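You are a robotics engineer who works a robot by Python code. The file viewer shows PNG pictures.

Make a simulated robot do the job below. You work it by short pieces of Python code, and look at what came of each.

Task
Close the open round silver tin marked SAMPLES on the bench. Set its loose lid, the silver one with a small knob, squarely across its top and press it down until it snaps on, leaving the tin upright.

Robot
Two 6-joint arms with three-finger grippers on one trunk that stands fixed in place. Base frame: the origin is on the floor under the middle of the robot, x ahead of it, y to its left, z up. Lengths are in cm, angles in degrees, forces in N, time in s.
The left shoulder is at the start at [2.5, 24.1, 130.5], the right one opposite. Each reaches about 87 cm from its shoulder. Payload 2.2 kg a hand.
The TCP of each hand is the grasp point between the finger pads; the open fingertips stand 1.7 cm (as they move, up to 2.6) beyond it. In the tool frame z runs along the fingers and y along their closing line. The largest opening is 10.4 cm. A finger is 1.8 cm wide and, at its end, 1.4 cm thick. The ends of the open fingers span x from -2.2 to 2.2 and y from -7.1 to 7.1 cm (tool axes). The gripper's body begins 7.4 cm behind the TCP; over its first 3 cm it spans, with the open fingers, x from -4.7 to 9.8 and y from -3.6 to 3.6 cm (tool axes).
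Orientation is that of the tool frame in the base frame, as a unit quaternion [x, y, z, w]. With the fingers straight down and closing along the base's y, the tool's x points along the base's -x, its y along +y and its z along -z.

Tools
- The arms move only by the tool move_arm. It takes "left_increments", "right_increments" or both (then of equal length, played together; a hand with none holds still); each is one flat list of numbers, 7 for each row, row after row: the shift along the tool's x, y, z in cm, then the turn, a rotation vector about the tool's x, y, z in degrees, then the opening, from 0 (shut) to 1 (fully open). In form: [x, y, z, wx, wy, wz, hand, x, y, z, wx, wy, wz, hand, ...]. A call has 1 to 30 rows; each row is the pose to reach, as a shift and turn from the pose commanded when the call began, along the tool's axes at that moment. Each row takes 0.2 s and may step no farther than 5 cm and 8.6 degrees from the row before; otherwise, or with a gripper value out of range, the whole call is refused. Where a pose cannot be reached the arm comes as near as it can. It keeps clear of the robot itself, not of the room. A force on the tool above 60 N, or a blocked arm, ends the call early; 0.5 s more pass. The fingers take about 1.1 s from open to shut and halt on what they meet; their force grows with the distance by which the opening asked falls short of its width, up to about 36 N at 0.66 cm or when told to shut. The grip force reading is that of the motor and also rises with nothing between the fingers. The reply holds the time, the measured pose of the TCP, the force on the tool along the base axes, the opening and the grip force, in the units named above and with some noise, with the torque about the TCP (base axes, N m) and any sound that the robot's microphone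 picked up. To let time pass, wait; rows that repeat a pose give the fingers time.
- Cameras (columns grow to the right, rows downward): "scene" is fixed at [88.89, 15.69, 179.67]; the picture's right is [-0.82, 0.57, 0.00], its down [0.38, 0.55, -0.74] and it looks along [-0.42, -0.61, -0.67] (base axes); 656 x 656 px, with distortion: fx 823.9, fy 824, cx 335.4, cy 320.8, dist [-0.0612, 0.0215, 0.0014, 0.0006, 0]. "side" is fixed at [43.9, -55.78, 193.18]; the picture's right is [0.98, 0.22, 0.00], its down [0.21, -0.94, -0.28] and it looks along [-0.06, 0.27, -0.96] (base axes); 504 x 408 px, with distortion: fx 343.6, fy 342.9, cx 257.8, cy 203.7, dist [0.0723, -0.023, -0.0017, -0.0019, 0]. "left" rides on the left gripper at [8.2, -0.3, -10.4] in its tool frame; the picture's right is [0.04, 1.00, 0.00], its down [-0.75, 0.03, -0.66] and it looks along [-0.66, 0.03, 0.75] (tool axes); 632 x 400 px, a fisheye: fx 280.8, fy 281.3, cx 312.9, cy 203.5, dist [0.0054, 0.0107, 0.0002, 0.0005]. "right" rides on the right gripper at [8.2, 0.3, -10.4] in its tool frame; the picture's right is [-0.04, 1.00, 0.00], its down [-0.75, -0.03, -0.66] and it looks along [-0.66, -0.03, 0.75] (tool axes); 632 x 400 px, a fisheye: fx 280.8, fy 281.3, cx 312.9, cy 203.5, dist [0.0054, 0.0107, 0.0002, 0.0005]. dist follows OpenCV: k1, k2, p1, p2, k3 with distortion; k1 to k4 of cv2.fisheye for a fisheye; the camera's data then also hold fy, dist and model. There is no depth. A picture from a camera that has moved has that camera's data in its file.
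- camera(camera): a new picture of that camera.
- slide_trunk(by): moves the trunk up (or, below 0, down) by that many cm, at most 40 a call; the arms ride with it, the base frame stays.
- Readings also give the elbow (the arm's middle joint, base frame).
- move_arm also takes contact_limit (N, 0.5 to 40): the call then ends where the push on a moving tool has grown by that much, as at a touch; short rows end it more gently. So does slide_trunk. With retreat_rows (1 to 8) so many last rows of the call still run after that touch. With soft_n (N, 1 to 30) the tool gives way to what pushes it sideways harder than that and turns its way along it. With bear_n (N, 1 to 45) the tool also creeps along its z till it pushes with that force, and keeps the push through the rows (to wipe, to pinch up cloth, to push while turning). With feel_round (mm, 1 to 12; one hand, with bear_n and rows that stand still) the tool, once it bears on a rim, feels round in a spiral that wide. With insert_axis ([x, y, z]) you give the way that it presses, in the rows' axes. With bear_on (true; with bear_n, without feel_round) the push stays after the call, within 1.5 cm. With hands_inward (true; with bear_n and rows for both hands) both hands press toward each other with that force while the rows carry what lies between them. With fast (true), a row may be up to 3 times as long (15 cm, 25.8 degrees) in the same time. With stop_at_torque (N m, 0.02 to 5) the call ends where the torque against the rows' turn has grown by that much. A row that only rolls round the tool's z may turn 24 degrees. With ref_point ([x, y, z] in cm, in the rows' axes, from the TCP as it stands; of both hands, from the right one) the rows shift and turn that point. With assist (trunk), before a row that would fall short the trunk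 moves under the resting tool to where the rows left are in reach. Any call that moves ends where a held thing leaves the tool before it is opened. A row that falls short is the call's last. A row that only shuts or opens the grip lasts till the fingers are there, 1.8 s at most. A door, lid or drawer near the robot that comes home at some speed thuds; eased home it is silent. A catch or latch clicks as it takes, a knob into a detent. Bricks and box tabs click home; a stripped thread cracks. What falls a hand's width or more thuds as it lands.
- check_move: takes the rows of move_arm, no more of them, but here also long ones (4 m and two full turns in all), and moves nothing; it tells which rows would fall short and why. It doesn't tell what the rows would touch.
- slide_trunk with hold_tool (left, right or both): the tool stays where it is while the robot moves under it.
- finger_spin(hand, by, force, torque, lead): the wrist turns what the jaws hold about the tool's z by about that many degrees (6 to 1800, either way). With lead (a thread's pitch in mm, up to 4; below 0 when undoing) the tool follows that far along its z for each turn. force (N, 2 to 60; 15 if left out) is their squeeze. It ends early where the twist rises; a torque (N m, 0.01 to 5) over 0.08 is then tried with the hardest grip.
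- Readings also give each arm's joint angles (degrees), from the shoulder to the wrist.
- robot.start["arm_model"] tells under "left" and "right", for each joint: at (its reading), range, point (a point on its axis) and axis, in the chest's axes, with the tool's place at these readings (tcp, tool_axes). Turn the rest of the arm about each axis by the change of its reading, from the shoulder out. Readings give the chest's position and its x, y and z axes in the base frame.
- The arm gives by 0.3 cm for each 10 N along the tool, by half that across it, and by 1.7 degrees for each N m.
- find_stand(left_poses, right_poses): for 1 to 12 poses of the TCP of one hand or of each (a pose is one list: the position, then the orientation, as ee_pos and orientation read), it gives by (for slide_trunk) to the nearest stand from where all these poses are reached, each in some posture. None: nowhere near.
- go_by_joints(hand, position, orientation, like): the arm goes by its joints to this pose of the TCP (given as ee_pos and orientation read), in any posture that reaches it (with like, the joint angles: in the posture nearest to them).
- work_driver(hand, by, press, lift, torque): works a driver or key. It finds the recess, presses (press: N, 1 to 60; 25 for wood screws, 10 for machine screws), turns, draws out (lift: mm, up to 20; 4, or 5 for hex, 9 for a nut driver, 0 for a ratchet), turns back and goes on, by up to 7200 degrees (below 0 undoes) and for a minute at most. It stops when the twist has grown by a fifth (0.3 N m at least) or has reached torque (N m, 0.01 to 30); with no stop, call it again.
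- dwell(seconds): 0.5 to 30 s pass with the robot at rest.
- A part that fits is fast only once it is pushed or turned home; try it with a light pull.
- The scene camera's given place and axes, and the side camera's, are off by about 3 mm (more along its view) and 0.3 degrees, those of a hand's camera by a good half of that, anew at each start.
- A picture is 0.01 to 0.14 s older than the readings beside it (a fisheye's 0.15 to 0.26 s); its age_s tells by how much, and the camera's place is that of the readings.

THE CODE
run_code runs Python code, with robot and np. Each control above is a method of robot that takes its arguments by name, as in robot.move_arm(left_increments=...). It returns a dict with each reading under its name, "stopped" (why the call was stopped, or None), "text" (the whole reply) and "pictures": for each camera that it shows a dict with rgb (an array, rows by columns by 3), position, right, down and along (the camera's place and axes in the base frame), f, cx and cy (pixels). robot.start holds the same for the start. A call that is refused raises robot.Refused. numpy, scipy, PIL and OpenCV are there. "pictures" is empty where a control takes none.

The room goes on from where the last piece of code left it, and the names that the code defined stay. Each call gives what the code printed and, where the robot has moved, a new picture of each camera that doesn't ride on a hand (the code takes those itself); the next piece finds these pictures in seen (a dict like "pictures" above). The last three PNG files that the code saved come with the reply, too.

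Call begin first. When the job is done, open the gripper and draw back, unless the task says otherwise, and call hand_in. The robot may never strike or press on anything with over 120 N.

Request:
begin()

```text
The code runs in /workdir/runs/start0.
t: 0.0
left_ee_pos: [61.71, 24.1, 101.3]
left_orientation: [0.0, 1.0, 0.0, 0.0]
left_contact_force: [-0.1, 0.0, 0.0]
left_moment: [0.04, 0.01, 0.0]
left_opening: 10.4
left_finger_force: 0.1
left_joint angles: [53.6, 0.0, 0.0, 62.6, 0.0, -115.0, 0.0]
left_elbow: [31.27, 24.2, 111.93]
right_ee_pos: [37.7, -39.91, 110.63]
right_orientation: [0.0, 1.0, 0.0, 0.0]
right_contact_force: [-0.2, 0.4, 0.3]
right_moment: [-0.01, 0.0, -0.02]
right_opening: 10.41
right_finger_force: 0.1
right_joint angles: [-20.7, 132.5, 0.0, 119.5, 117.9, -50.7, 27.9]
right_elbow: [13.97, -49.64, 150.53]
trunk travel left (down, up): [-49.7, 24.5]
chest position: [0.57, -0.01, 130.47]
chest axes: [[0.9998, 0.0, -0.0209], [0.0, 1.0, 0.0001], [0.0209, -0.0001, 0.9998]]
at 0 s; pictures: scene, side
```

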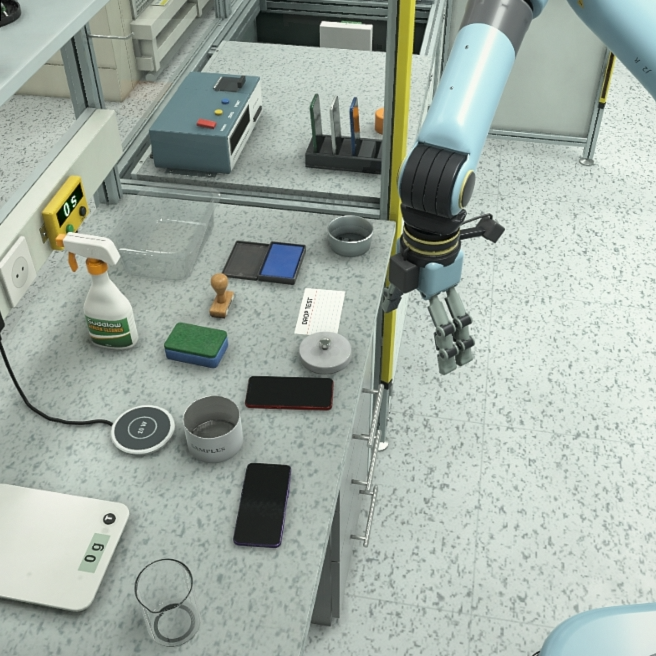

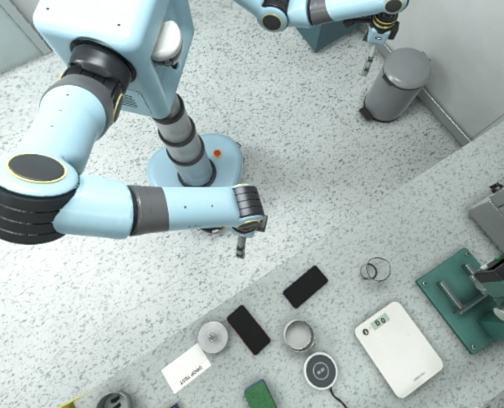

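```python
from PIL import Image
import cv2, json
print(robot.start.keys())
for k,v in robot.start.items():
    if k not in('pictures','text'): print(k,v)
for n,p in robot.start['pictures'].items():
    print(n,{k:v for k,v in p.items() if k!='rgb'})
def crop(p,x0,y0,x1,y1,s,name):
    im=Image.fromarray(np.asarray(p['rgb']).astype('uint8')).crop((x0,y0,x1,y1)).resize(((x1-x0)*s,(y1-y0)*s),Image.LANCZOS); im.save(name)
P=robot.start['pictures']
crop(P['scene'],160,300,380,480,5,'a.png')
crop(P['side'],170,280,350,400,6,'b.png')
```

```text
dict_keys(['stopped', 'text', 't', 'left_ee_pos', 'left_orientation', 'left_contact_force', 'left_moment', 'left_opening', 'left_finger_force', 'left_joint angles', 'left_elbow', 'right_ee_pos', 'right_orientation', 'right_contact_force', 'right_moment', 'right_opening', 'right_finger_force', 'right_joint angles', 'right_elbow', 'trunk travel left (down, up)', 'chest position', 'chest axes', 'pictures', 'arm_model'])
stopped None
t 0.0
left_ee_pos [61.71, 24.1, 101.3]
left_orientation [0.0, 1.0, 0.0, 0.0]
left_contact_force [-0.1, 0.0, 0.0]
left_moment [0.04, 0.01, 0.0]
left_opening 10.4
left_finger_force 0.1
left_joint angles [53.6, 0.0, 0.0, 62.6, 0.0, -115.0, 0.0]
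left_elbow [31.27, 24.2, 111.93]
right_ee_pos [37.7, -39.91, 110.63]
right_orientation [0.0, 1.0, 0.0, 0.0]
right_contact_force [-0.2, 0.4, 0.3]
right_moment [-0.01, 0.0, -0.02]
right_opening 10.41
right_finger_force 0.1
right_joint angles [-20.7, 132.5, 0.0, 119.5, 117.9, -50.7, 27.9]
right_elbow [13.97, -49.64, 150.53]
trunk travel left (down, up) [-49.7, 24.5]
chest position [0.57, -0.01, 130.47]
chest axes [[0.9998, 0.0, -0.0209], [0.0, 1.0, 0.0001], [0.0209, -0.0001, 0.9998]]
arm_model {'left': {'at': [53.6, 0.0, 0.0, 62.62, 0.0, -115.04, 0.0], 'range': [[-66.0, 170.0], [-23.0, 147.0], [0.0, 0.0], [2.0, 144.0], [-164.0, 164.0], [-115.0, 115.0], [-172.0, 172.0]], 'point': [[1.94, 17.03, 0.02], [1.94, 24.13, 0.02], [10.23, 24.13, -6.09], [31.38, 24.13, -17.89], [41.82, 24.13, -16.13], [61.14, 24.13, -6.61], [61.26, 24.13, -12.11]], 'axis': [[0.0, -1.0, 0.0001], [0.5931, 0.0001, 0.8051], [0.0, 0.0, 0.0], [0.0, -1.0, 0.0001], [-0.897, 0.0, -0.4421], [0.0, -1.0, 0.0001], [-0.0209, 0.0001, 0.9998]], 'slides': [False, False, False, False, False, False, False], 'tcp': [61.58, 24.13, -27.82], 'tool_axes': [[-0.9998, 0.0, -0.0209], [0.0, 1.0, -0.0001], [0.0209, -0.0001, -0.9998]]}, 'right': {'at': [-20.72, 132.51, 0.0, 119.46, 117.93, -50.71, 27.92], 'range': [[-66.0, 170.0], [-23.0, 147.0], [0.0, 0.0], [2.0, 144.0], [-164.0, 164.0], [-115.0, 115.0], [-172.0, 172.0]], 'point': [[1.94, -17.01, 0.03], [1.94, -24.11, 0.03], [4.4, -31.69, 6.54], [12.99, -49.4, 20.65], [22.09, -47.68, 15.52], [37.1, -39.87, 2.19], [37.22, -39.87, -3.3]], 'axis': [[0.0, -1.0, 0.0001], [-0.9354, 0.0, 0.3535], [0.0, 0.0, 0.0], [0.2606, 0.6758, 0.6895], [0.697, 0.3625, -0.6187], [0.4682, -0.8836, 0.0099], [0.0211, 0.0, -0.9998]], 'slides': [False, False, False, False, False, False, False], 'tcp': [37.55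, -39.87, -19.02], 'tool_axes': [[-0.9998, 0.0, -0.0211], [0.0, 1.0, 0.0], [0.0211, 0.0, -0.9998]]}}
scene {'position': array([ 88.89,  15.69, 179.67]), 'right': array([-0.8221,  0.5694,  0.    ]), 'down': array([ 0.3817,  0.5512, -0.7419]), 'along': array([-0.4225, -0.6099, -0.6705]), 'f': 823.9, 'cx': 335.4, 'cy': 320.8, 'fy': 824.0, 'dist': array([-0.0612,  0.0215,  0.0014,  0.0006,  0.    ]), 'model': 'radial', 'age_s': 0.044}
right {'position': array([ 29.6 , -39.54, 120.95]), 'right': array([0.039 , 0.9992, 0.0011]), 'down': array([ 0.754 , -0.0301,  0.6562]), 'along': array([ 0.6557, -0.0248, -0.7546]), 'f': 280.8, 'cx': 312.9, 'cy': 203.5, 'fy': 281.3, 'dist': array([0.0054, 0.0107, 0.0002, 0.0005]), 'model': 'fisheye', 'age_s': 0.157}
left {'position': array([ 53.45,  23.77, 111.81]), 'right': array([-4.010e-02,  9.992e-01,  8.000e-04]), 'down': array([0.754 , 0.0297, 0.6562]), 'along': array([ 0.6557,  0.0269, -0.7546]), 'f': 280.8, 'cx': 312.9, 'cy': 203.5, 'fy': 281.3, 'dist': array([0.0054, 0.0107, 0.0002, 0.0005]), 'model': 'fisheye', 'age_s': 0.188}
side {'position': array([ 43.9 , -55.78, 193.18]), 'right': array([0.9757, 0.2193, 0.    ]), 'down': array([ 0.2109, -0.938 , -0.2751]), 'along': array([-0.0603,  0.2684, -0.9614]), 'f': 343.6, 'cx': 257.8, 'cy': 203.7, 'fy': 342.9, 'dist': array([ 0.0723, -0.023 , -0.0017, -0.0019,  0.    ]), 'model': 'radial', 'age_s': 0.071}
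at 0 s; pictures: a.png, b.png
```

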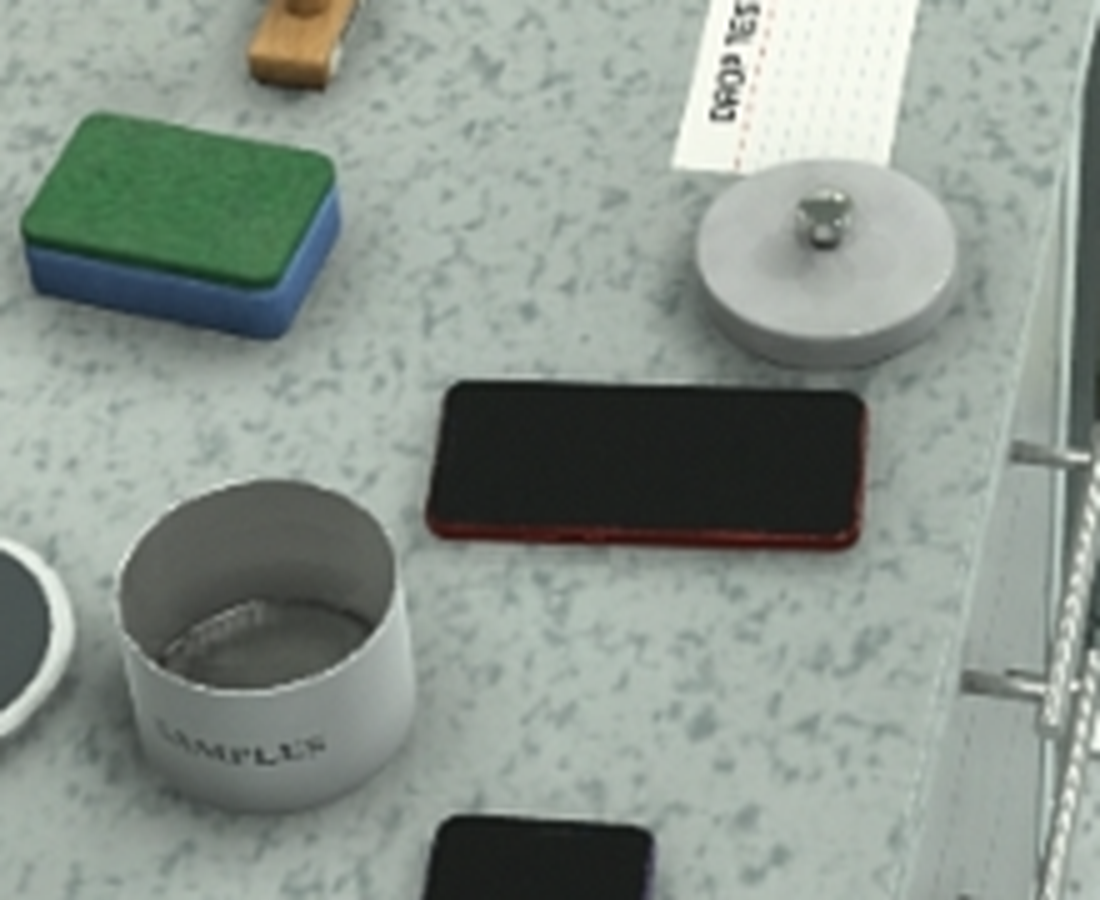

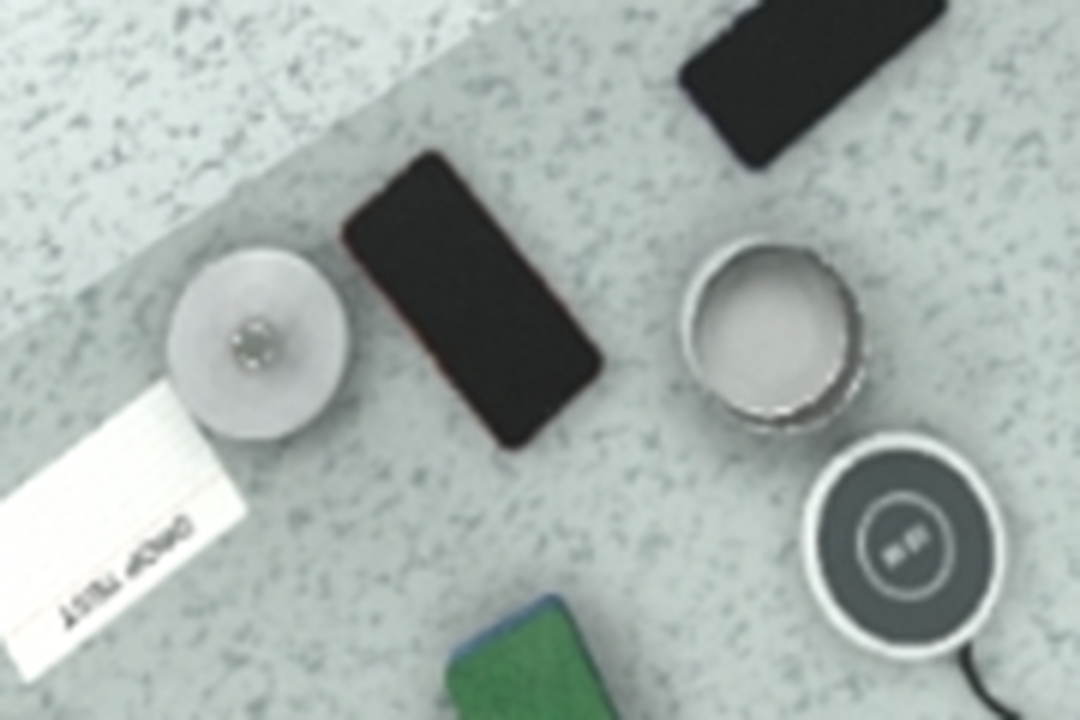

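```python
from scipy.spatial.transform import Rotation as Rot
from scipy.optimize import least_squares
def KK(p): return np.array([[p['f'],0,p['cx']],[0,p['fy'],p['cy']],[0,0,1.]])
def RR(p): return np.array([p['right'],p['down'],p['along']],float)
def rays(p,uv):
    uv=np.array(uv,float).reshape(-1,1,2)
    if p['model']=='fisheye': n=cv2.fisheye.undistortPoints(uv,KK(p),np.array(p['dist'],float))
    else: n=cv2.undistortPoints(uv,KK(p),np.array(p['dist'],float))
    n=n.reshape(-1,2); d=np.c_[n,np.ones(len(n))]@RR(p)
    return d/np.linalg.norm(d,axis=1)[:,None]
def proj(p,X):
    X=np.array(X,float).reshape(-1,3); c=(X-np.array(p['position']))@RR(p).T
    if p['model']=='fisheye': uv,_=cv2.fisheye.projectPoints(c.reshape(-1,1,3),np.zeros(3),np.zeros(3),KK(p),np.array(p['dist'],float))
    else: uv,_=cv2.projectPoints(c,np.zeros(3),np.zeros(3),KK(p),np.array(p['dist'],float))
    return uv.reshape(-1,2)
def tri(*obs):
    A=np.zeros((3,3));b=np.zeros(3)
    for p,uv in obs:
        d=rays(p,uv)[0];M=np.eye(3)-np.outer(d,d);A+=M;b+=M@np.array(p['position'])
    X=np.linalg.solve(A,b)
    return X,[np.round(proj(p,X)[0]-uv,1) for p,uv in obs]
def onz(p,uv,z):
    d=rays(p,uv);o=np.array(p['position']);return o+d*((z-o[2])/d[:,2])[:,None]
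sc=lambda x,y:(160+x/5-.5,300+y/5-.5)
sd=lambda x,y:(170+x/6-.5,280+y/6-.5)
print('knob',tri((P['scene'],sc(825,213)),(P['side'],sd(254,345))))
print('lid top',tri((P['scene'],sc(826,250)),(P['side'],sd(257,345))))
print('tin rim',tri((P['scene'],sc(258,585)),(P['side'],sd(780,338))))
print('card corner',tri((P['scene'],sc(672,167)),(P['side'],sd(246,512))))
Image.fromarray(P['right']['rgb']).resize((1264,800)).save('c.png')
```

```text
knob (array([ 32.86746594, -68.30583257,  83.59265652]), [array([ 0.4, -0. ]), array([0.2, 0.2])])
lid top (array([ 32.78466352, -68.47090343,  81.67185371]), [array([ 0.2, -0. ]), array([0.1, 0.1])])
tin rim (array([ 57.66828226, -62.12151847,  86.49648707]), [array([-0.2, -0. ]), array([-0.1, -0.1])])
card corner (array([ 34.15924959, -76.11141101,  80.42665203]), [array([ 0.3, -0. ]), array([0.1, 0.1])])
at 0 s; pictures: c.png
```

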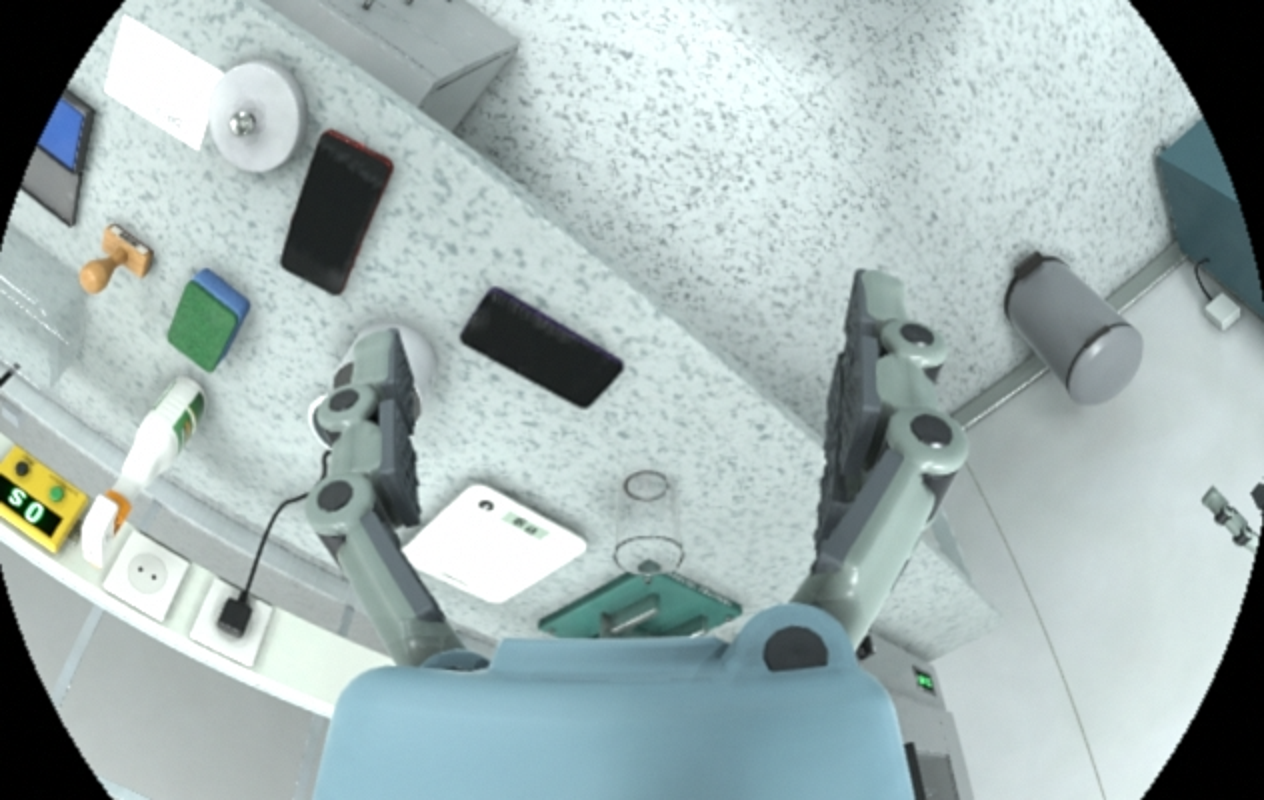

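```python
def qdown(yaw): return (Rot.from_euler('z',yaw,degrees=True)*Rot.from_quat([0,1,0,0])).as_quat()
for yaw in (0,-30,-45,-60,-90,30):
    q=list(qdown(yaw))
    poses=[[32.8,-68.4,83]+q,[32.8,-68.4,100]+q,[57.7,-62.1,87]+q,[57.7,-62.1,100]+q]
    r=robot.find_stand(right_poses=poses)
    print(yaw,r['text'])
```

```text
0 by: None
-30 by: None
-45 by: None
-60 by: None
-90 by: None
30 by: None
at 0 s; pictures: scene, side
```

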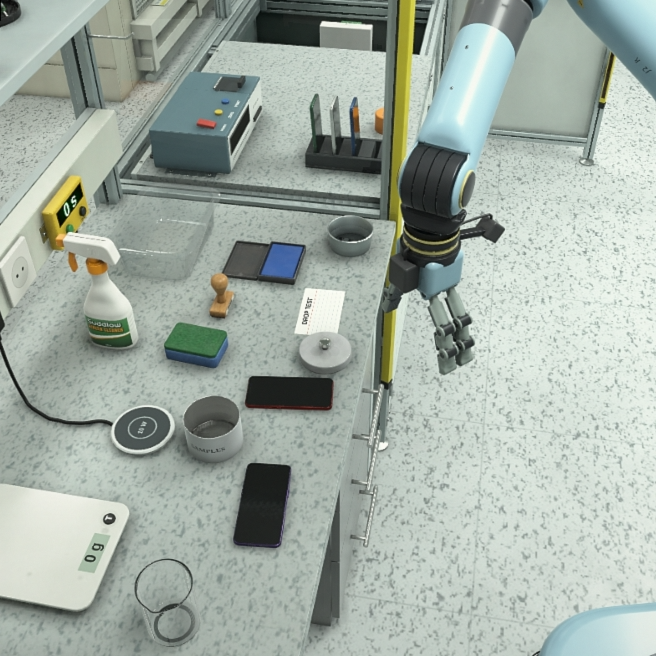

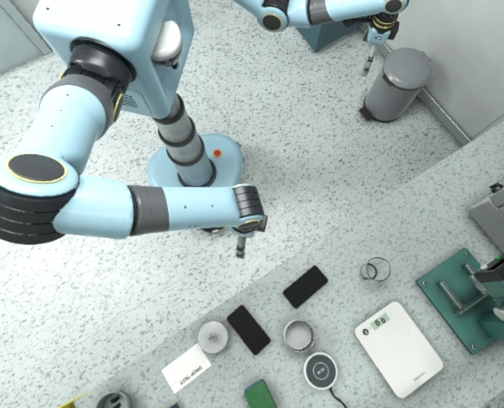

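```python
q=list(qdown(0))
for pos in ([32.8,-68.4,83],[32.8,-68.4,95],[57.7,-62.1,87],[57.7,-62.1,90],[57.7,-62.1,95],[57.7,-62.1,100],[55,-60,88],[53,-59,88]):
    r=robot.find_stand(right_poses=[pos+q]); print(pos,r['text'])
print(r.keys())
```

```text
[32.8, -68.4, 83] by: -10.0
[32.8, -68.4, 95] by: 0.0
[57.7, -62.1, 87] by: None
[57.7, -62.1, 90] by: None
[57.7, -62.1, 95] by: None
[57.7, -62.1, 100] by: None
[55, -60, 88] by: -30.0
[53, -59, 88] by: -30.0
dict_keys(['stopped', 'text', 'by', 'pictures'])
at 0 s; pictures: scene, side
```

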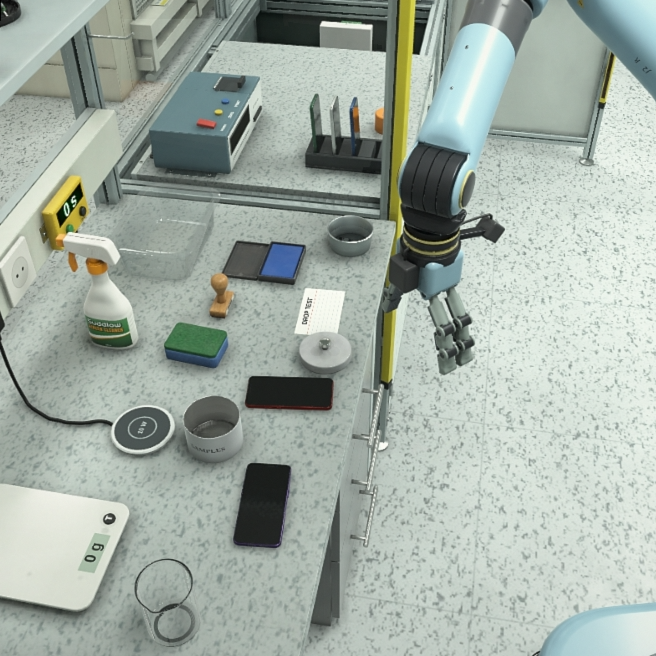

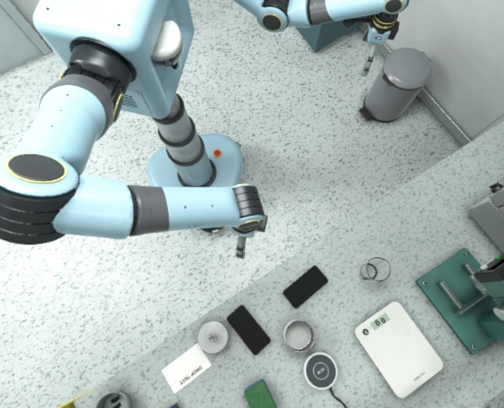

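```python
def Rlean(yaw,t): return Rot.from_euler('z',yaw,degrees=True)*Rot.from_euler('y',-t,degrees=True)*Rot.from_quat([0,1,0,0])
print(Rlean(-35,10).as_matrix())
for t in (4,6,8,10,12,15,20):
    q=list(Rlean(-35,t).as_quat())
    out=[]
    for poses in ([[57.7,-62.1,89]+q],[[57.7,-62.1,88]+q,[57.7,-62.1,96]+q],[[59.3,-63.2,88]+q,[59.3,-63.2,96]+q],[[57.7,-62.1,88]+q,[57.7,-62.1,96]+q,[32.8,-68.4,83]+q,[32.8,-68.4,96]+q]):
        out.append(robot.find_stand(right_poses=poses)['by'])
    print(t,out)
```

```text
[[-8.06707284e-01  5.73576436e-01  1.42244260e-01]
 [ 5.64862521e-01  8.19152044e-01 -9.96005029e-02]
 [-1.73648178e-01  6.93889390e-18 -9.84807753e-01]]
4 [-30.0, None, None, None]
6 [-30.0, None, None, None]
8 [-30.0, -30.0, None, None]
10 [-30.0, -30.0, None, None]
12 [-30.0, -30.0, -30.0, None]
15 [-30.0, -30.0, -30.0, None]
20 [-30.0, -30.0, -30.0, None]
at 0 s; pictures: scene, side
```

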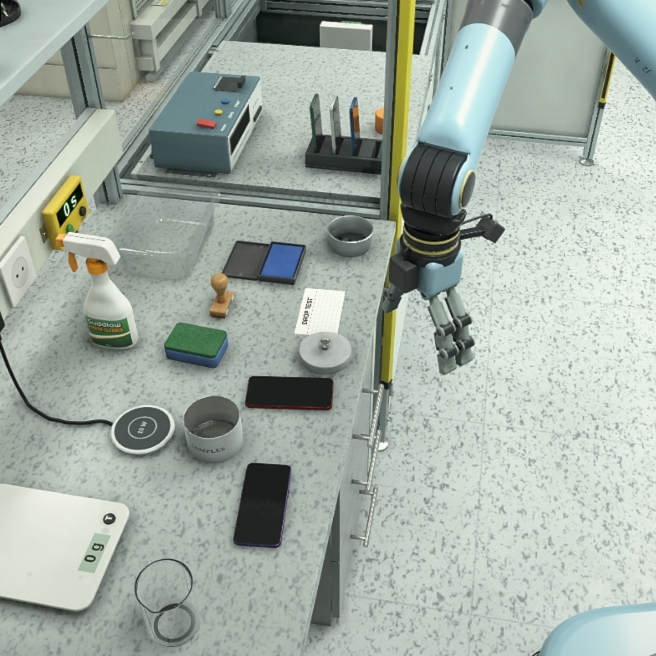

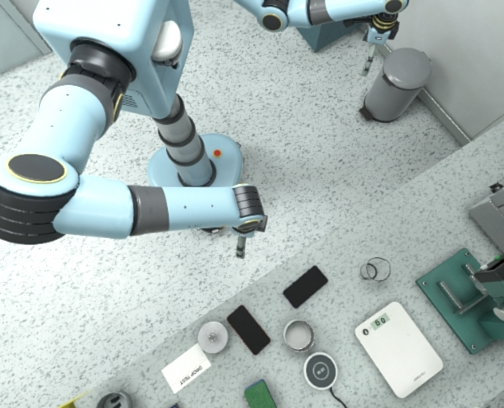

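```python
print('edge',onz(P['side'],[(100,385),(255,281),(440,163),(503,122)],80.3).round(1))
print('bin',tri((P['side'],(406,68)),(P['right'],(552,183))))
Image.fromarray(P['left']['rgb']).resize((1264,800)).save('c.png')
for t in (0,12,15,20):
  for yaw in (-35,-55,-75):
    q=list(Rlean(yaw,t).as_quat())
    qt=list(Rlean(-35,t if t else 12).as_quat())
    T=[[57.7,-62.1,89]+qt]
    print(t,yaw,[robot.find_stand(right_poses=ps)['by'] for ps in ([[32.8,-68.4,84]+q],[[32.8,-68.4,84]+q]+T,[[32.8,-68.4,90]+q]+T,[[32.8,-68.4,96]+q]+T)])
```

```text
edge [[  4.3 -87.7  80.3]
 [ 41.6 -49.6  80.3]
 [ 95.4   4.   80.3]
 [115.3  24.2  80.3]]
bin (array([94.37030284, 76.4695038 , 35.9317554 ]), [array([1.1, 1.8]), array([ 1.8, -0.8])])
0 -35 [0.0, None, None, None]
0 -55 [0.0, None, None, None]
0 -75 [0.0, None, None, None]
12 -35 [0.0, None, None, None]
12 -55 [0.0, None, None, None]
12 -75 [0.0, None, None, None]
15 -35 [0.0, None, None, None]
15 -55 [0.0, None, None, None]
15 -75 [0.0, None, None, None]
20 -35 [0.0, None, None, None]
20 -55 [0.0, None, None, None]
20 -75 [0.0, None, None, None]
at 0 s; pictures: scene, side, c.png
```

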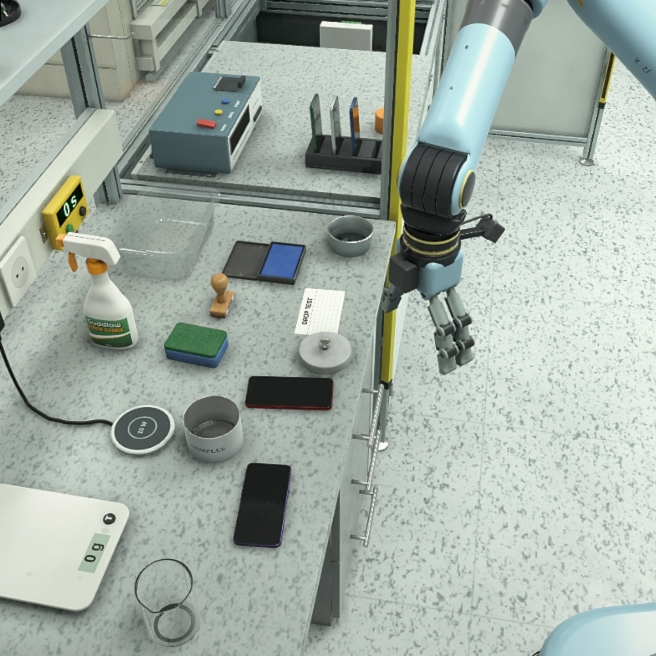

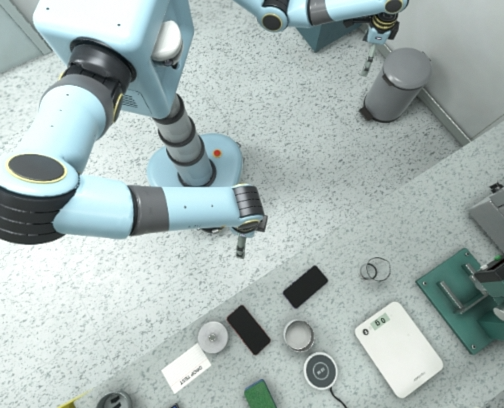

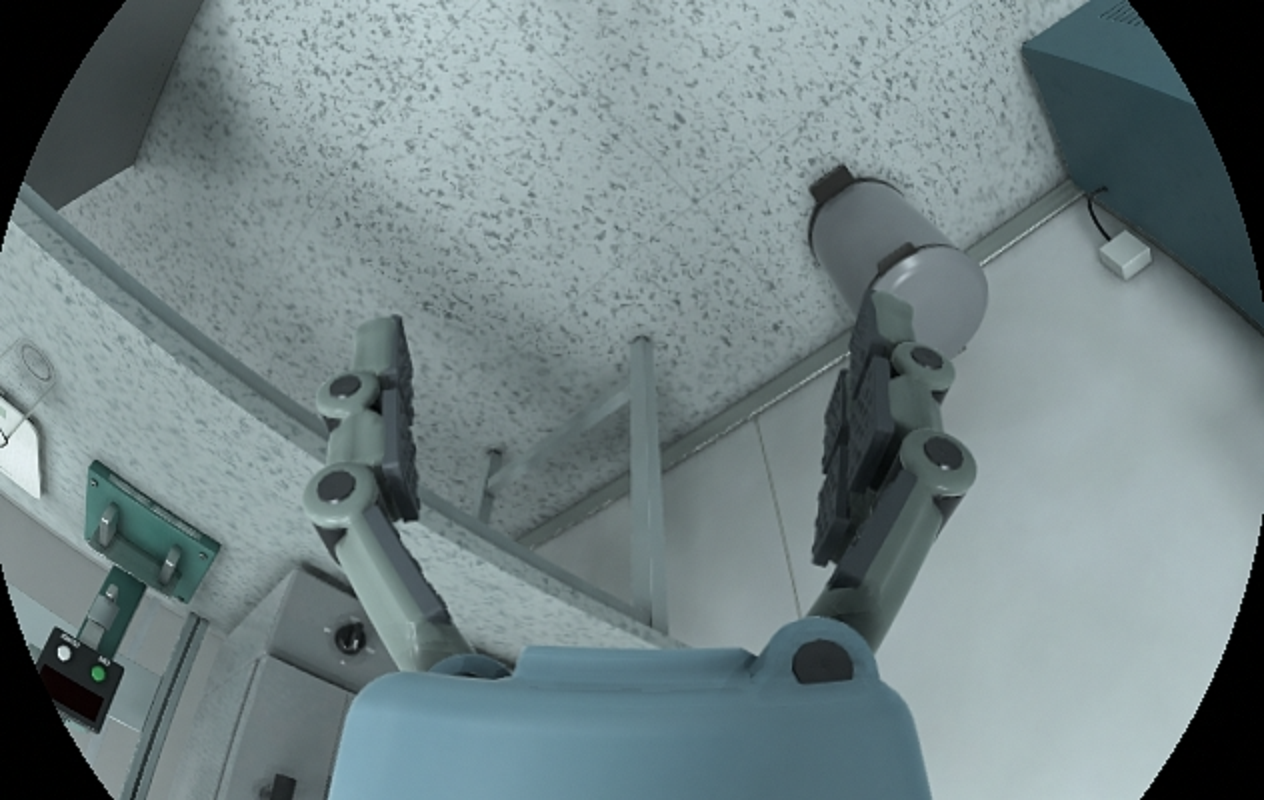

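```python
AM=robot.start['arm_model']['right']
def fk(qj,chest):
    cp,ca=chest
    R=np.eye(3);t=np.zeros(3);pts=[]
    for i in range(7):
        a=np.array(AM['axis'][i]);p=np.array(AM['point'][i])
        pts.append(R@p+t)
        if np.linalg.norm(a)<.5: continue
        Ri=Rot.from_rotvec(a/np.linalg.norm(a)*np.radians(qj[i]-AM['at'][i])).as_matrix()
        t=R@(p-Ri@p)+t;R=R@Ri
    C=np.array(ca).T
    return cp+C@(R@np.array(AM['tcp'])+t), C@R@np.array(AM['tool_axes']).T, [cp+C@p for p in pts]
def chest(r): return (np.array(r['chest position']),np.array(r['chest axes']))
S=robot.start
print(fk(S['right_joint angles'],chest(S))[:2])
CH=[chest(S)]
r=robot.slide_trunk(by=-10,hold_tool='right'); print(r['text']); CH.append(chest(r)); last=r
print(fk(r['right_joint angles'],chest(r))[:2])
```

```text
(array([ 37.70464849, -39.86400483, 110.66539886]), array([[-1.00004036e+00, -1.09309609e-03,  4.21379125e-04],
       [-1.09093584e-03,  9.99999394e-01,  1.77797407e-04],
       [-4.21573241e-04,  1.77356862e-04, -1.00004095e+00]]))
t: 2.2
left_ee_pos: [61.64, 24.14, 89.49]
left_orientation: [0.0, 1.0, 0.002, -0.014]
left_contact_force: [-0.3, -0.1, 0.0]
left_moment: [0.0, 0.0, 0.0]
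left_opening: 10.4
left_finger_force: 0.1
left_joint angles: [53.8, -0.1, 0.0, 63.1, -0.3, -115.2, -0.1]
left_elbow: [31.72, 24.22, 100.86]
right_ee_pos: [37.74, -39.91, 110.67]
right_orientation: [0.0, 1.0, 0.0, 0.0]
right_contact_force: [0.1, 0.3, 0.8]
right_moment: [-0.01, -0.03, 0.02]
right_opening: 10.41
right_finger_force: 0.1
right_joint angles: [-4.1, 135.1, 0.0, 117.6, 128.8, -63.9, 21.3]
right_elbow: [9.72, -48.79, 144.11]
trunk travel left (down, up): [-39.7, 34.5]
chest position: [1.61, -0.1, 120.6]
chest axes: [[0.9984, 0.0, -0.0574], [0.0, 1.0, 0.0001], [0.0574, -0.0001, 0.9984]]
(array([ 37.86517499, -39.97154757, 110.81553631]), array([[-1.00007048e+00, -8.41992223e-04,  9.47121438e-04],
       [-8.36215145e-04,  9.99999655e-01,  1.65657788e-05],
       [-9.47135194e-04,  1.59342353e-05, -1.00007084e+00]]))
at 2 s; pictures: scene, side
```

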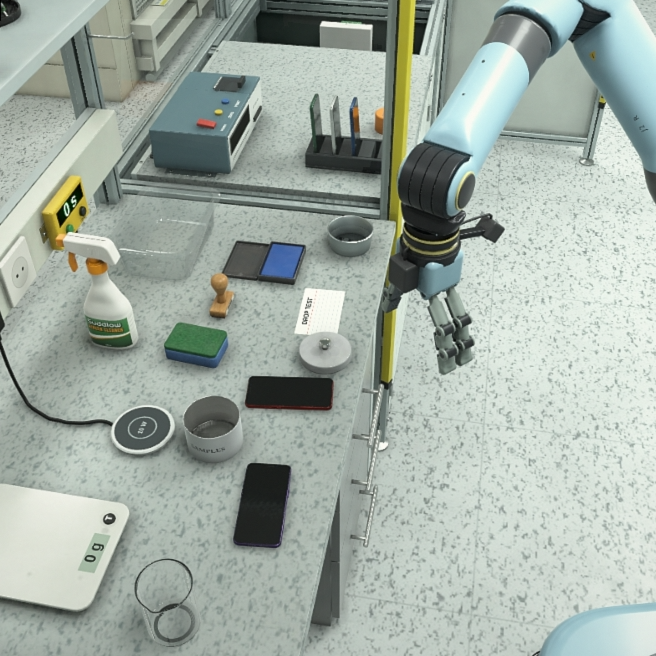

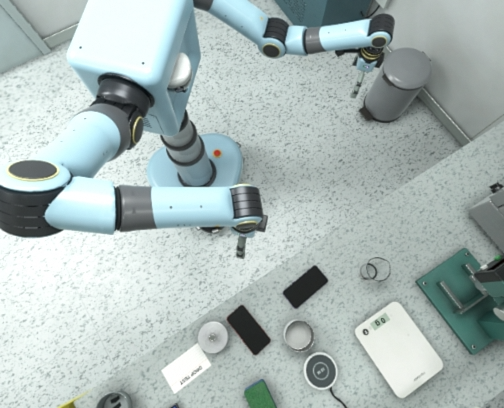

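```python
def chest_at(by):
    s=-by/10; a=0.0209+0.0365*s
    return (np.array([0.57+1.04*s,0,130.47-9.87*s]),np.array([[np.cos(a),0,-np.sin(a)],[0,1,0],[np.sin(a),0,np.cos(a)]]))
idx=[0,1,3,4,5,6];rg=np.array(AM['range'])[idx]
def ik(pos,R,ch,q0):
    Rm=R.as_matrix()
    def f(x):
        q=np.zeros(7);q[idx]=x;p,M,_=fk(q,ch)
        return np.r_[p-pos,20*Rot.from_matrix(Rm.T@M).as_rotvec()]
    s=least_squares(f,np.clip(np.array(q0,float)[idx],rg[:,0]+.1,rg[:,1]-.1),bounds=(rg[:,0],rg[:,1]),max_nfev=60)
    q=np.zeros(7);q[idx]=s.x;return q,np.linalg.norm(s.fun)
q0=last['right_joint angles']
for name,pos,yaw in (('lid',[32.8,-68.4,84.5],-55),('lid up',[32.8,-68.4,94],-55),('tin',[57.7,-62.1,89.5],-35),('tin up',[57.7,-62.1,95],-35)):
  for t in (0,10,15):
    for by in (0,-10,-20,-30):
        q,e=ik(np.array(pos),Rlean(yaw,t),chest_at(by),[30,110,0,60,100,-70,20])
        print(name,t,by,q.round(0),round(e,2))
```

```text
lid 0 0 [  1.  61.   0.  64.  63. -78.  32.] 0.0
lid 0 -10 [-23.  90.   0.  77.  97. -65.  40.] 0.33
lid 0 -20 [ -4.  90.   0.  74.  93. -87.  39.] 3.01
lid 0 -30 [  17.   90.    0.   73.   88. -106.   38.] 3.67
lid 10 0 [-11.  66.   0.  76.  63. -65.  44.] 0.0
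lid 10 -10 [-24.  90.   0.  82.  86. -60.  50.] 2.21
lid 10 -20 [ -4.  90.   0.  79.  86. -84.  45.] 5.05
lid 10 -30 [  17.   90.    0.   78.   82. -104.   42.] 5.73
lid 15 0 [-17.  68.   0.  80.  59. -58.  51.] 0.0
lid 15 -10 [-25.  90.   0.  84.  80. -58.  56.] 3.02
lid 15 -20 [ -5.  90.   0.  82.  81. -82.  50.] 5.98
lid 15 -30 [  17.   90.    0.   81.   79. -102.   45.] 6.72
lid up 0 0 [-13.  80.   0.  76.  84. -74.  41.] 0.0
lid up 0 -10 [ -7.  90.   0.  75.  93. -85.  40.] 2.3
lid up 0 -20 [  14.   90.    0.   74.   88. -104.   39.] 3.05
lid up 0 -30 [  29.   94.    0.   75.   89. -115.   39.] 1.76
lid up 10 0 [-27.  90.   0.  82.  86. -58.  50.] 1.4
lid up 10 -10 [ -7.  90.   0.  80.  85. -82.  46.] 4.32
lid up 10 -20 [  14.   90.    0.   79.   82. -102.   43.] 5.1
lid up 10 -30 [  33.   92.    0.   80.   80. -115.   41.] 3.68
lid up 15 0 [-28.  90.   0.  85.  79. -56.  57.] 2.19
lid up 15 -10 [ -7.  90.   0.  83.  81. -80.  51.] 5.24
lid up 15 -20 [  14.   90.    0.   82.   79. -100.   46.] 6.08
lid up 15 -30 [  34.   91.    0.   82.   77. -115.   42.] 4.65
tin 0 0 [ 65.  33.   0.  11.  14. -73.   2.] 2.52
tin 0 -10 [ 77.  35.   0.  11.   9. -86.   1.] 0.41
tin 0 -20 [  78.   37.    0.   30.   11. -106.    2.] 0.0
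tin 0 -30 [-53. 143.   0.  31. 163. -84.   4.] 0.0
tin 10 0 [ 64.  33.   0.  11.  14. -68.   2.] 0.1
tin 10 -10 [ 55.  38.   0.  45.  21. -93.   9.] 0.0
tin 10 -20 [  63.   40.    0.   54.   21. -106.    9.] 0.0
tin 10 -30 [-39. 140.   0.  54. 150. -64.  13.] 0.0
tin 15 0 [ 49.  34.   0.  35.  20. -73.   8.] 0.0
tin 15 -10 [ 49.  39.   0.  54.  24. -91.  12.] 0.0
tin 15 -20 [  57.   42.    0.   62.   24. -104.   12.] 0.0
tin 15 -30 [-34. 138.   0.  62. 143. -57.  18.] 0.0
tin up 0 0 [ 70.  34.   0.  11.  11. -80.   2.] 1.55
tin up 0 -10 [ 83.  35.   0.  11.   6. -92.   1.] 0.01
tin up 0 -20 [-59. 143.   0.  33. 164. -78.   4.] 0.42
tin up 0 -30 [-54. 145.   0.  19. 164. -94.   2.] 0.17
tin up 10 0 [ 56.  35.   0.  33.  18. -83.   6.] 0.0
tin up 10 -10 [  59.   39.    0.   49.   20. -100.    9.] 0.0
tin up 10 -20 [-47. 140.   0.  53. 153. -60.  11.] 0.0
tin up 10 -30 [-36. 141.   0.  49. 151. -72.  11.] 0.0
tin up 15 0 [ 49.  36.   0.  45.  21. -83.  10.] 0.0
tin up 15 -10 [ 53.  40.   0.  57.  23. -98.  12.] 0.0
tin up 15 -20 [-42. 138.   0.  61. 146. -52.  17.] 0.0
tin up 15 -30 [-31. 140.   0.  57. 145. -64.  16.] 0.0
at 2 s; pictures: none, as the robot has not moved
```

```python
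def pose(r): return np.array(r['right_ee_pos'],float),Rot.from_quat(r['right_orientation'])
def brief(r):
    p,R=pose(r)
    print('t',r['t'],'pos',p,'z',R.as_matrix()[:,2].round(3),'F',r['right_contact_force'],'M',r['right_moment'],'open',r['right_opening'],'grip',r['right_finger_force'],'q',r['right_joint angles'],'stopped',r['stopped'])
    for l in r['text'].split('\n'):
        if not l.startswith(('t:','left_','right_','chest','trunk travel')): print('  >',l)
def rows_to(p0,R0,p1,R1,hand,step=3.,astep=6.,hold=1):
    dp=R0.inv().apply(np.array(p1)-p0);dw=np.degrees((R0.inv()*R1).as_rotvec())
    n=int(max(1,np.ceil(np.linalg.norm(dp)/step),np.ceil(np.linalg.norm(dw)/astep)))
    rows=[list(dp*k/n)+list(dw*k/n)+[hand] for k in range(1,n+1)]
    rows+= [rows[-1]]*hold
    return [float(x) for r in rows for x in r]
cmd=None;HAND=1.
def sync(r):
    global cmd,last
    last=r;cmd=pose(r)
def go(p1,R1=None,hand=None,step=3.,astep=6.,hold=1,check=True,**kw):
    global cmd,last,HAND
    if R1 is None:R1=cmd[1]
    if hand is not None: HAND=hand
    rows=rows_to(*cmd,p1,R1,HAND,step,astep,hold)
    if check:
        c=robot.check_move(right_increments=rows); print('check:',c['text'])
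        if 'short' in c['text'] and 'no row' not in c['text'].lower(): print('NOT MOVED'); return None
    r=robot.move_arm(right_increments=rows,**kw);last=r
    cmd=(np.array(p1,float),R1)
    if r['stopped']: sync(r)
    brief(r);return r
r=robot.slide_trunk(by=15,hold_tool='right');brief(r);sync(r);CH.append(chest(r));print(chest(r))
rows=rows_to(*cmd,[33,-66,97],Rlean(-20,0),1)
print(robot.check_move(right_increments=rows))
```

```text
t 5.2 pos [ 37.68 -39.93 110.58] z [ 0.  0. -1.] F [-0.2, 0.1, 0.5] M [-0.04, -0.01, -0.01] open 10.41 grip 0.0 q [-30.0, 133.6, 0.0, 118.7, 113.9, -43.0, 30.7] stopped None
(array([ 3.100e-01, -1.000e-02,  1.355e+02]), array([[ 9.999e-01,  0.000e+00, -1.110e-02],
       [ 0.000e+00,  1.000e+00,  2.000e-04],
       [ 1.110e-02, -2.000e-04,  9.999e-01]]))
{'stopped': None, 'text': 'every row is in reach', 'every row is in reach': '', 'pictures': {}}
at 5 s; pictures: scene, side
```

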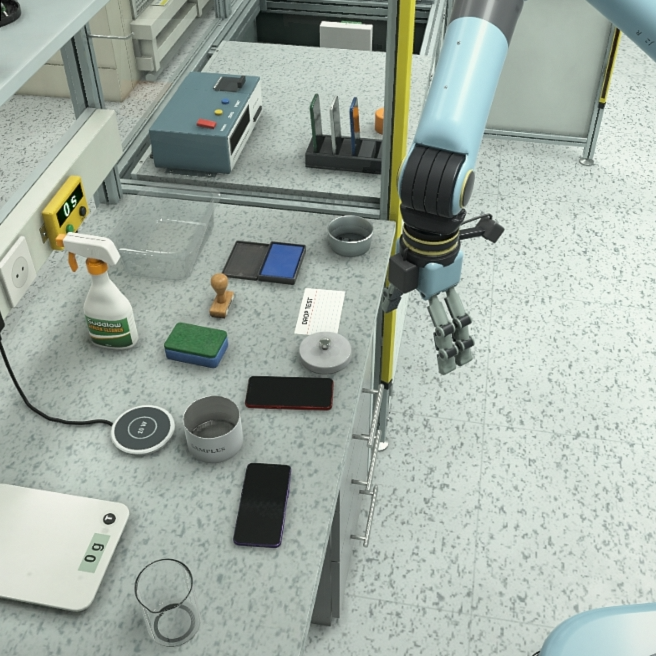

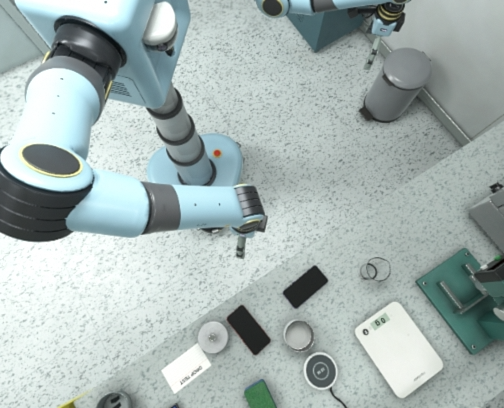

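```python
print('post',onz(P['scene'],[(395,221)],80.3))
r=go([33,-66,97],Rlean(-20,0))
def snap(name='h.png',s=2):
    p=robot.camera(camera='right')['pictures']['right']
    Image.fromarray(p['rgb']).resize((632*s,400*s),Image.LANCZOS).save(name);return p
H1=snap()
```

```text
post [[ -1.55539315 -93.10163819  80.3       ]]
check: every row is in reach
t 7.0 pos [ 35.2  -54.63 103.06] z [ 0.  0. -1.] F [-0.4, 0.2, 0.2] M [0.03, 0.0, -0.04] open 10.41 grip 0.0 q [-18.9, 90.8, 0.0, 102.5, 86.4, -71.0, 24.4] stopped None
  > right hand out of reach, approached as far as the arm can: row 6 (row 6: the arm can't take that pose from this posture; short by 1.2 cm and 1.0 degrees)
  > right joints allow a turn about the tool's z of: [140.0, -190.0]
at 7 s; pictures: scene, side, h.png
```

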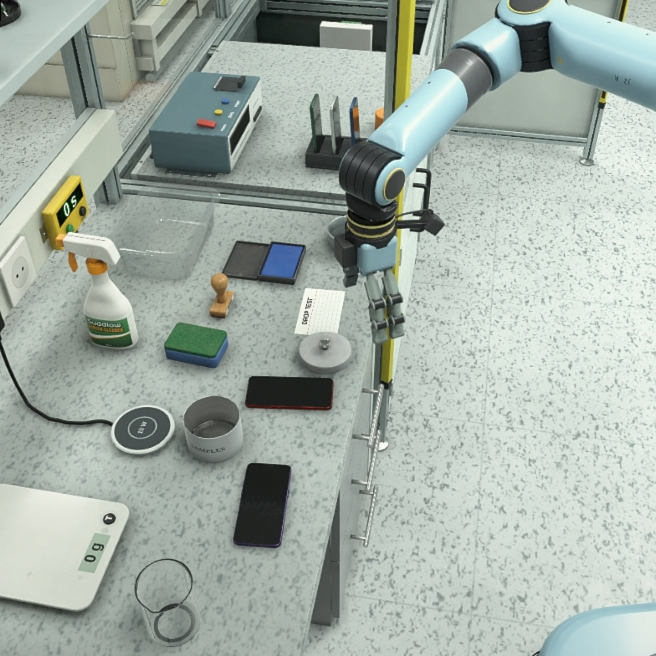

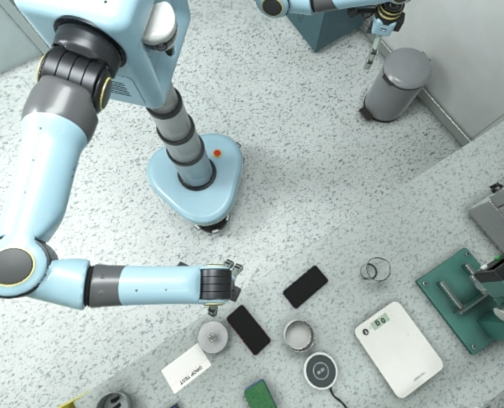

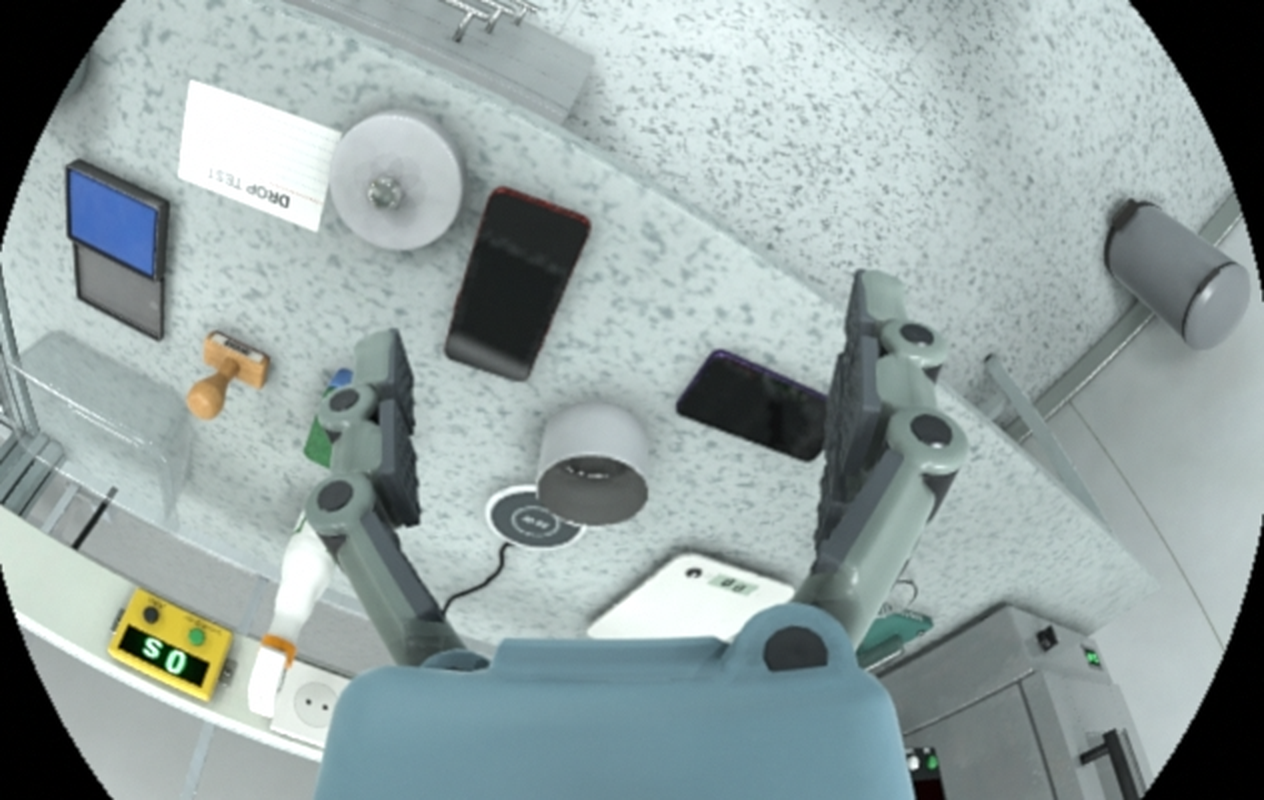

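```python
sync(last)
def go(p1,R1=None,hand=None,step=3.,astep=6.,hold=1,check=True,**kw):
    global cmd,last,HAND
    if R1 is None:R1=cmd[1]
    if hand is not None: HAND=hand
    rows=rows_to(*cmd,p1,R1,HAND,step,astep,hold)
    if check:
        c=robot.check_move(right_increments=rows)
        if 'every row is in reach' not in c['text']: print('NOT MOVED',c['text']); return None
    r=robot.move_arm(right_increments=rows,**kw);last=r
    cmd=(np.array(p1,float),R1)
    if r['stopped'] or 'out of reach' in r['text']: sync(r)
    brief(r);return r
def simpath(wps,ch,q0,n=5):
    p0,R0=cmd;q=q0
    for p1,R1 in wps:
        for k in range(1,n+1):
            p=p0+(np.array(p1)-p0)*k/n;R=R0*Rot.from_rotvec((R0.inv()*R1).as_rotvec()*k/n)
            q,e=ik(p,R,ch,q);print(p.round(1),q.round(0),round(e,2))
        p0,R0=np.array(p1,float),R1
simpath([([37,-55,93],Rlean(-20,0)),([34,-67.5,91],Rlean(-20,0)),([32.8,-68.4,84],Rlean(0,8))],chest(last),[-19,80,0,100,86,-70,24],3)
```

```text
[ 35.8 -54.8  99.7] [ -5.  70.   0.  99.  69. -88.  22.] 0.0
[ 36.4 -54.9  96.4] [ -2.  62.   0.  94.  62. -90.  21.] 0.0
[ 37. -55.  93.] [  1.  55.   0.  90.  55. -90.  20.] 0.0
[ 36.  -59.2  92.3] [ -0.  59.   0.  83.  59. -86.  14.] 0.0
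[ 35.  -63.3  91.7] [  0.  60.   0.  76.  61. -82.   7.] 0.0
[ 34.  -67.5  91. ] [  3.  60.   0.  66.  62. -81.  -1.] 0.0
[ 33.6 -67.8  88.7] [  1.  60.   0.  65.  63. -75.  -9.] 0.0
[ 33.2 -68.1  86.3] [ -1.  58.   0.  62.  64. -70. -18.] 0.0
[ 32.8 -68.4  84. ] [ -1.  56.   0.  59.  65. -65. -28.] 0.0
at 7 s; pictures: none, as the robot has not moved
```

```python
r=go([37,-55,93],Rlean(-20,0),step=2)
H2=snap('h2.png')
r=go([34,-67.5,91],Rlean(-20,0),step=2)
H3=snap('h3.png')
```

```text
t 8.9 pos [ 37.14 -54.93  92.77] z [-0.005 -0.003 -1.   ] F [-0.1, -0.2, -0.9] M [0.03, 0.05, -0.03] open 10.41 grip 0.0 q [0.8, 55.1, 0.0, 89.8, 54.9, -90.2, 20.0] stopped None
  > right joints allow a turn about the tool's z of: [150.0, -190.0]
t 10.9 pos [ 33.99 -67.29  90.71] z [-0.004  0.003 -1.   ] F [0.2, -0.4, 0.4] M [0.0, 0.02, 0.04] open 10.41 grip 0.1 q [3.0, 60.4, 0.0, 66.3, 61.8, -80.9, -0.8] stopped None
  > right joints allow a turn about the tool's z of: [170.0, -170.0]
at 11 s; pictures: scene, side, h2.png, h3.png
```

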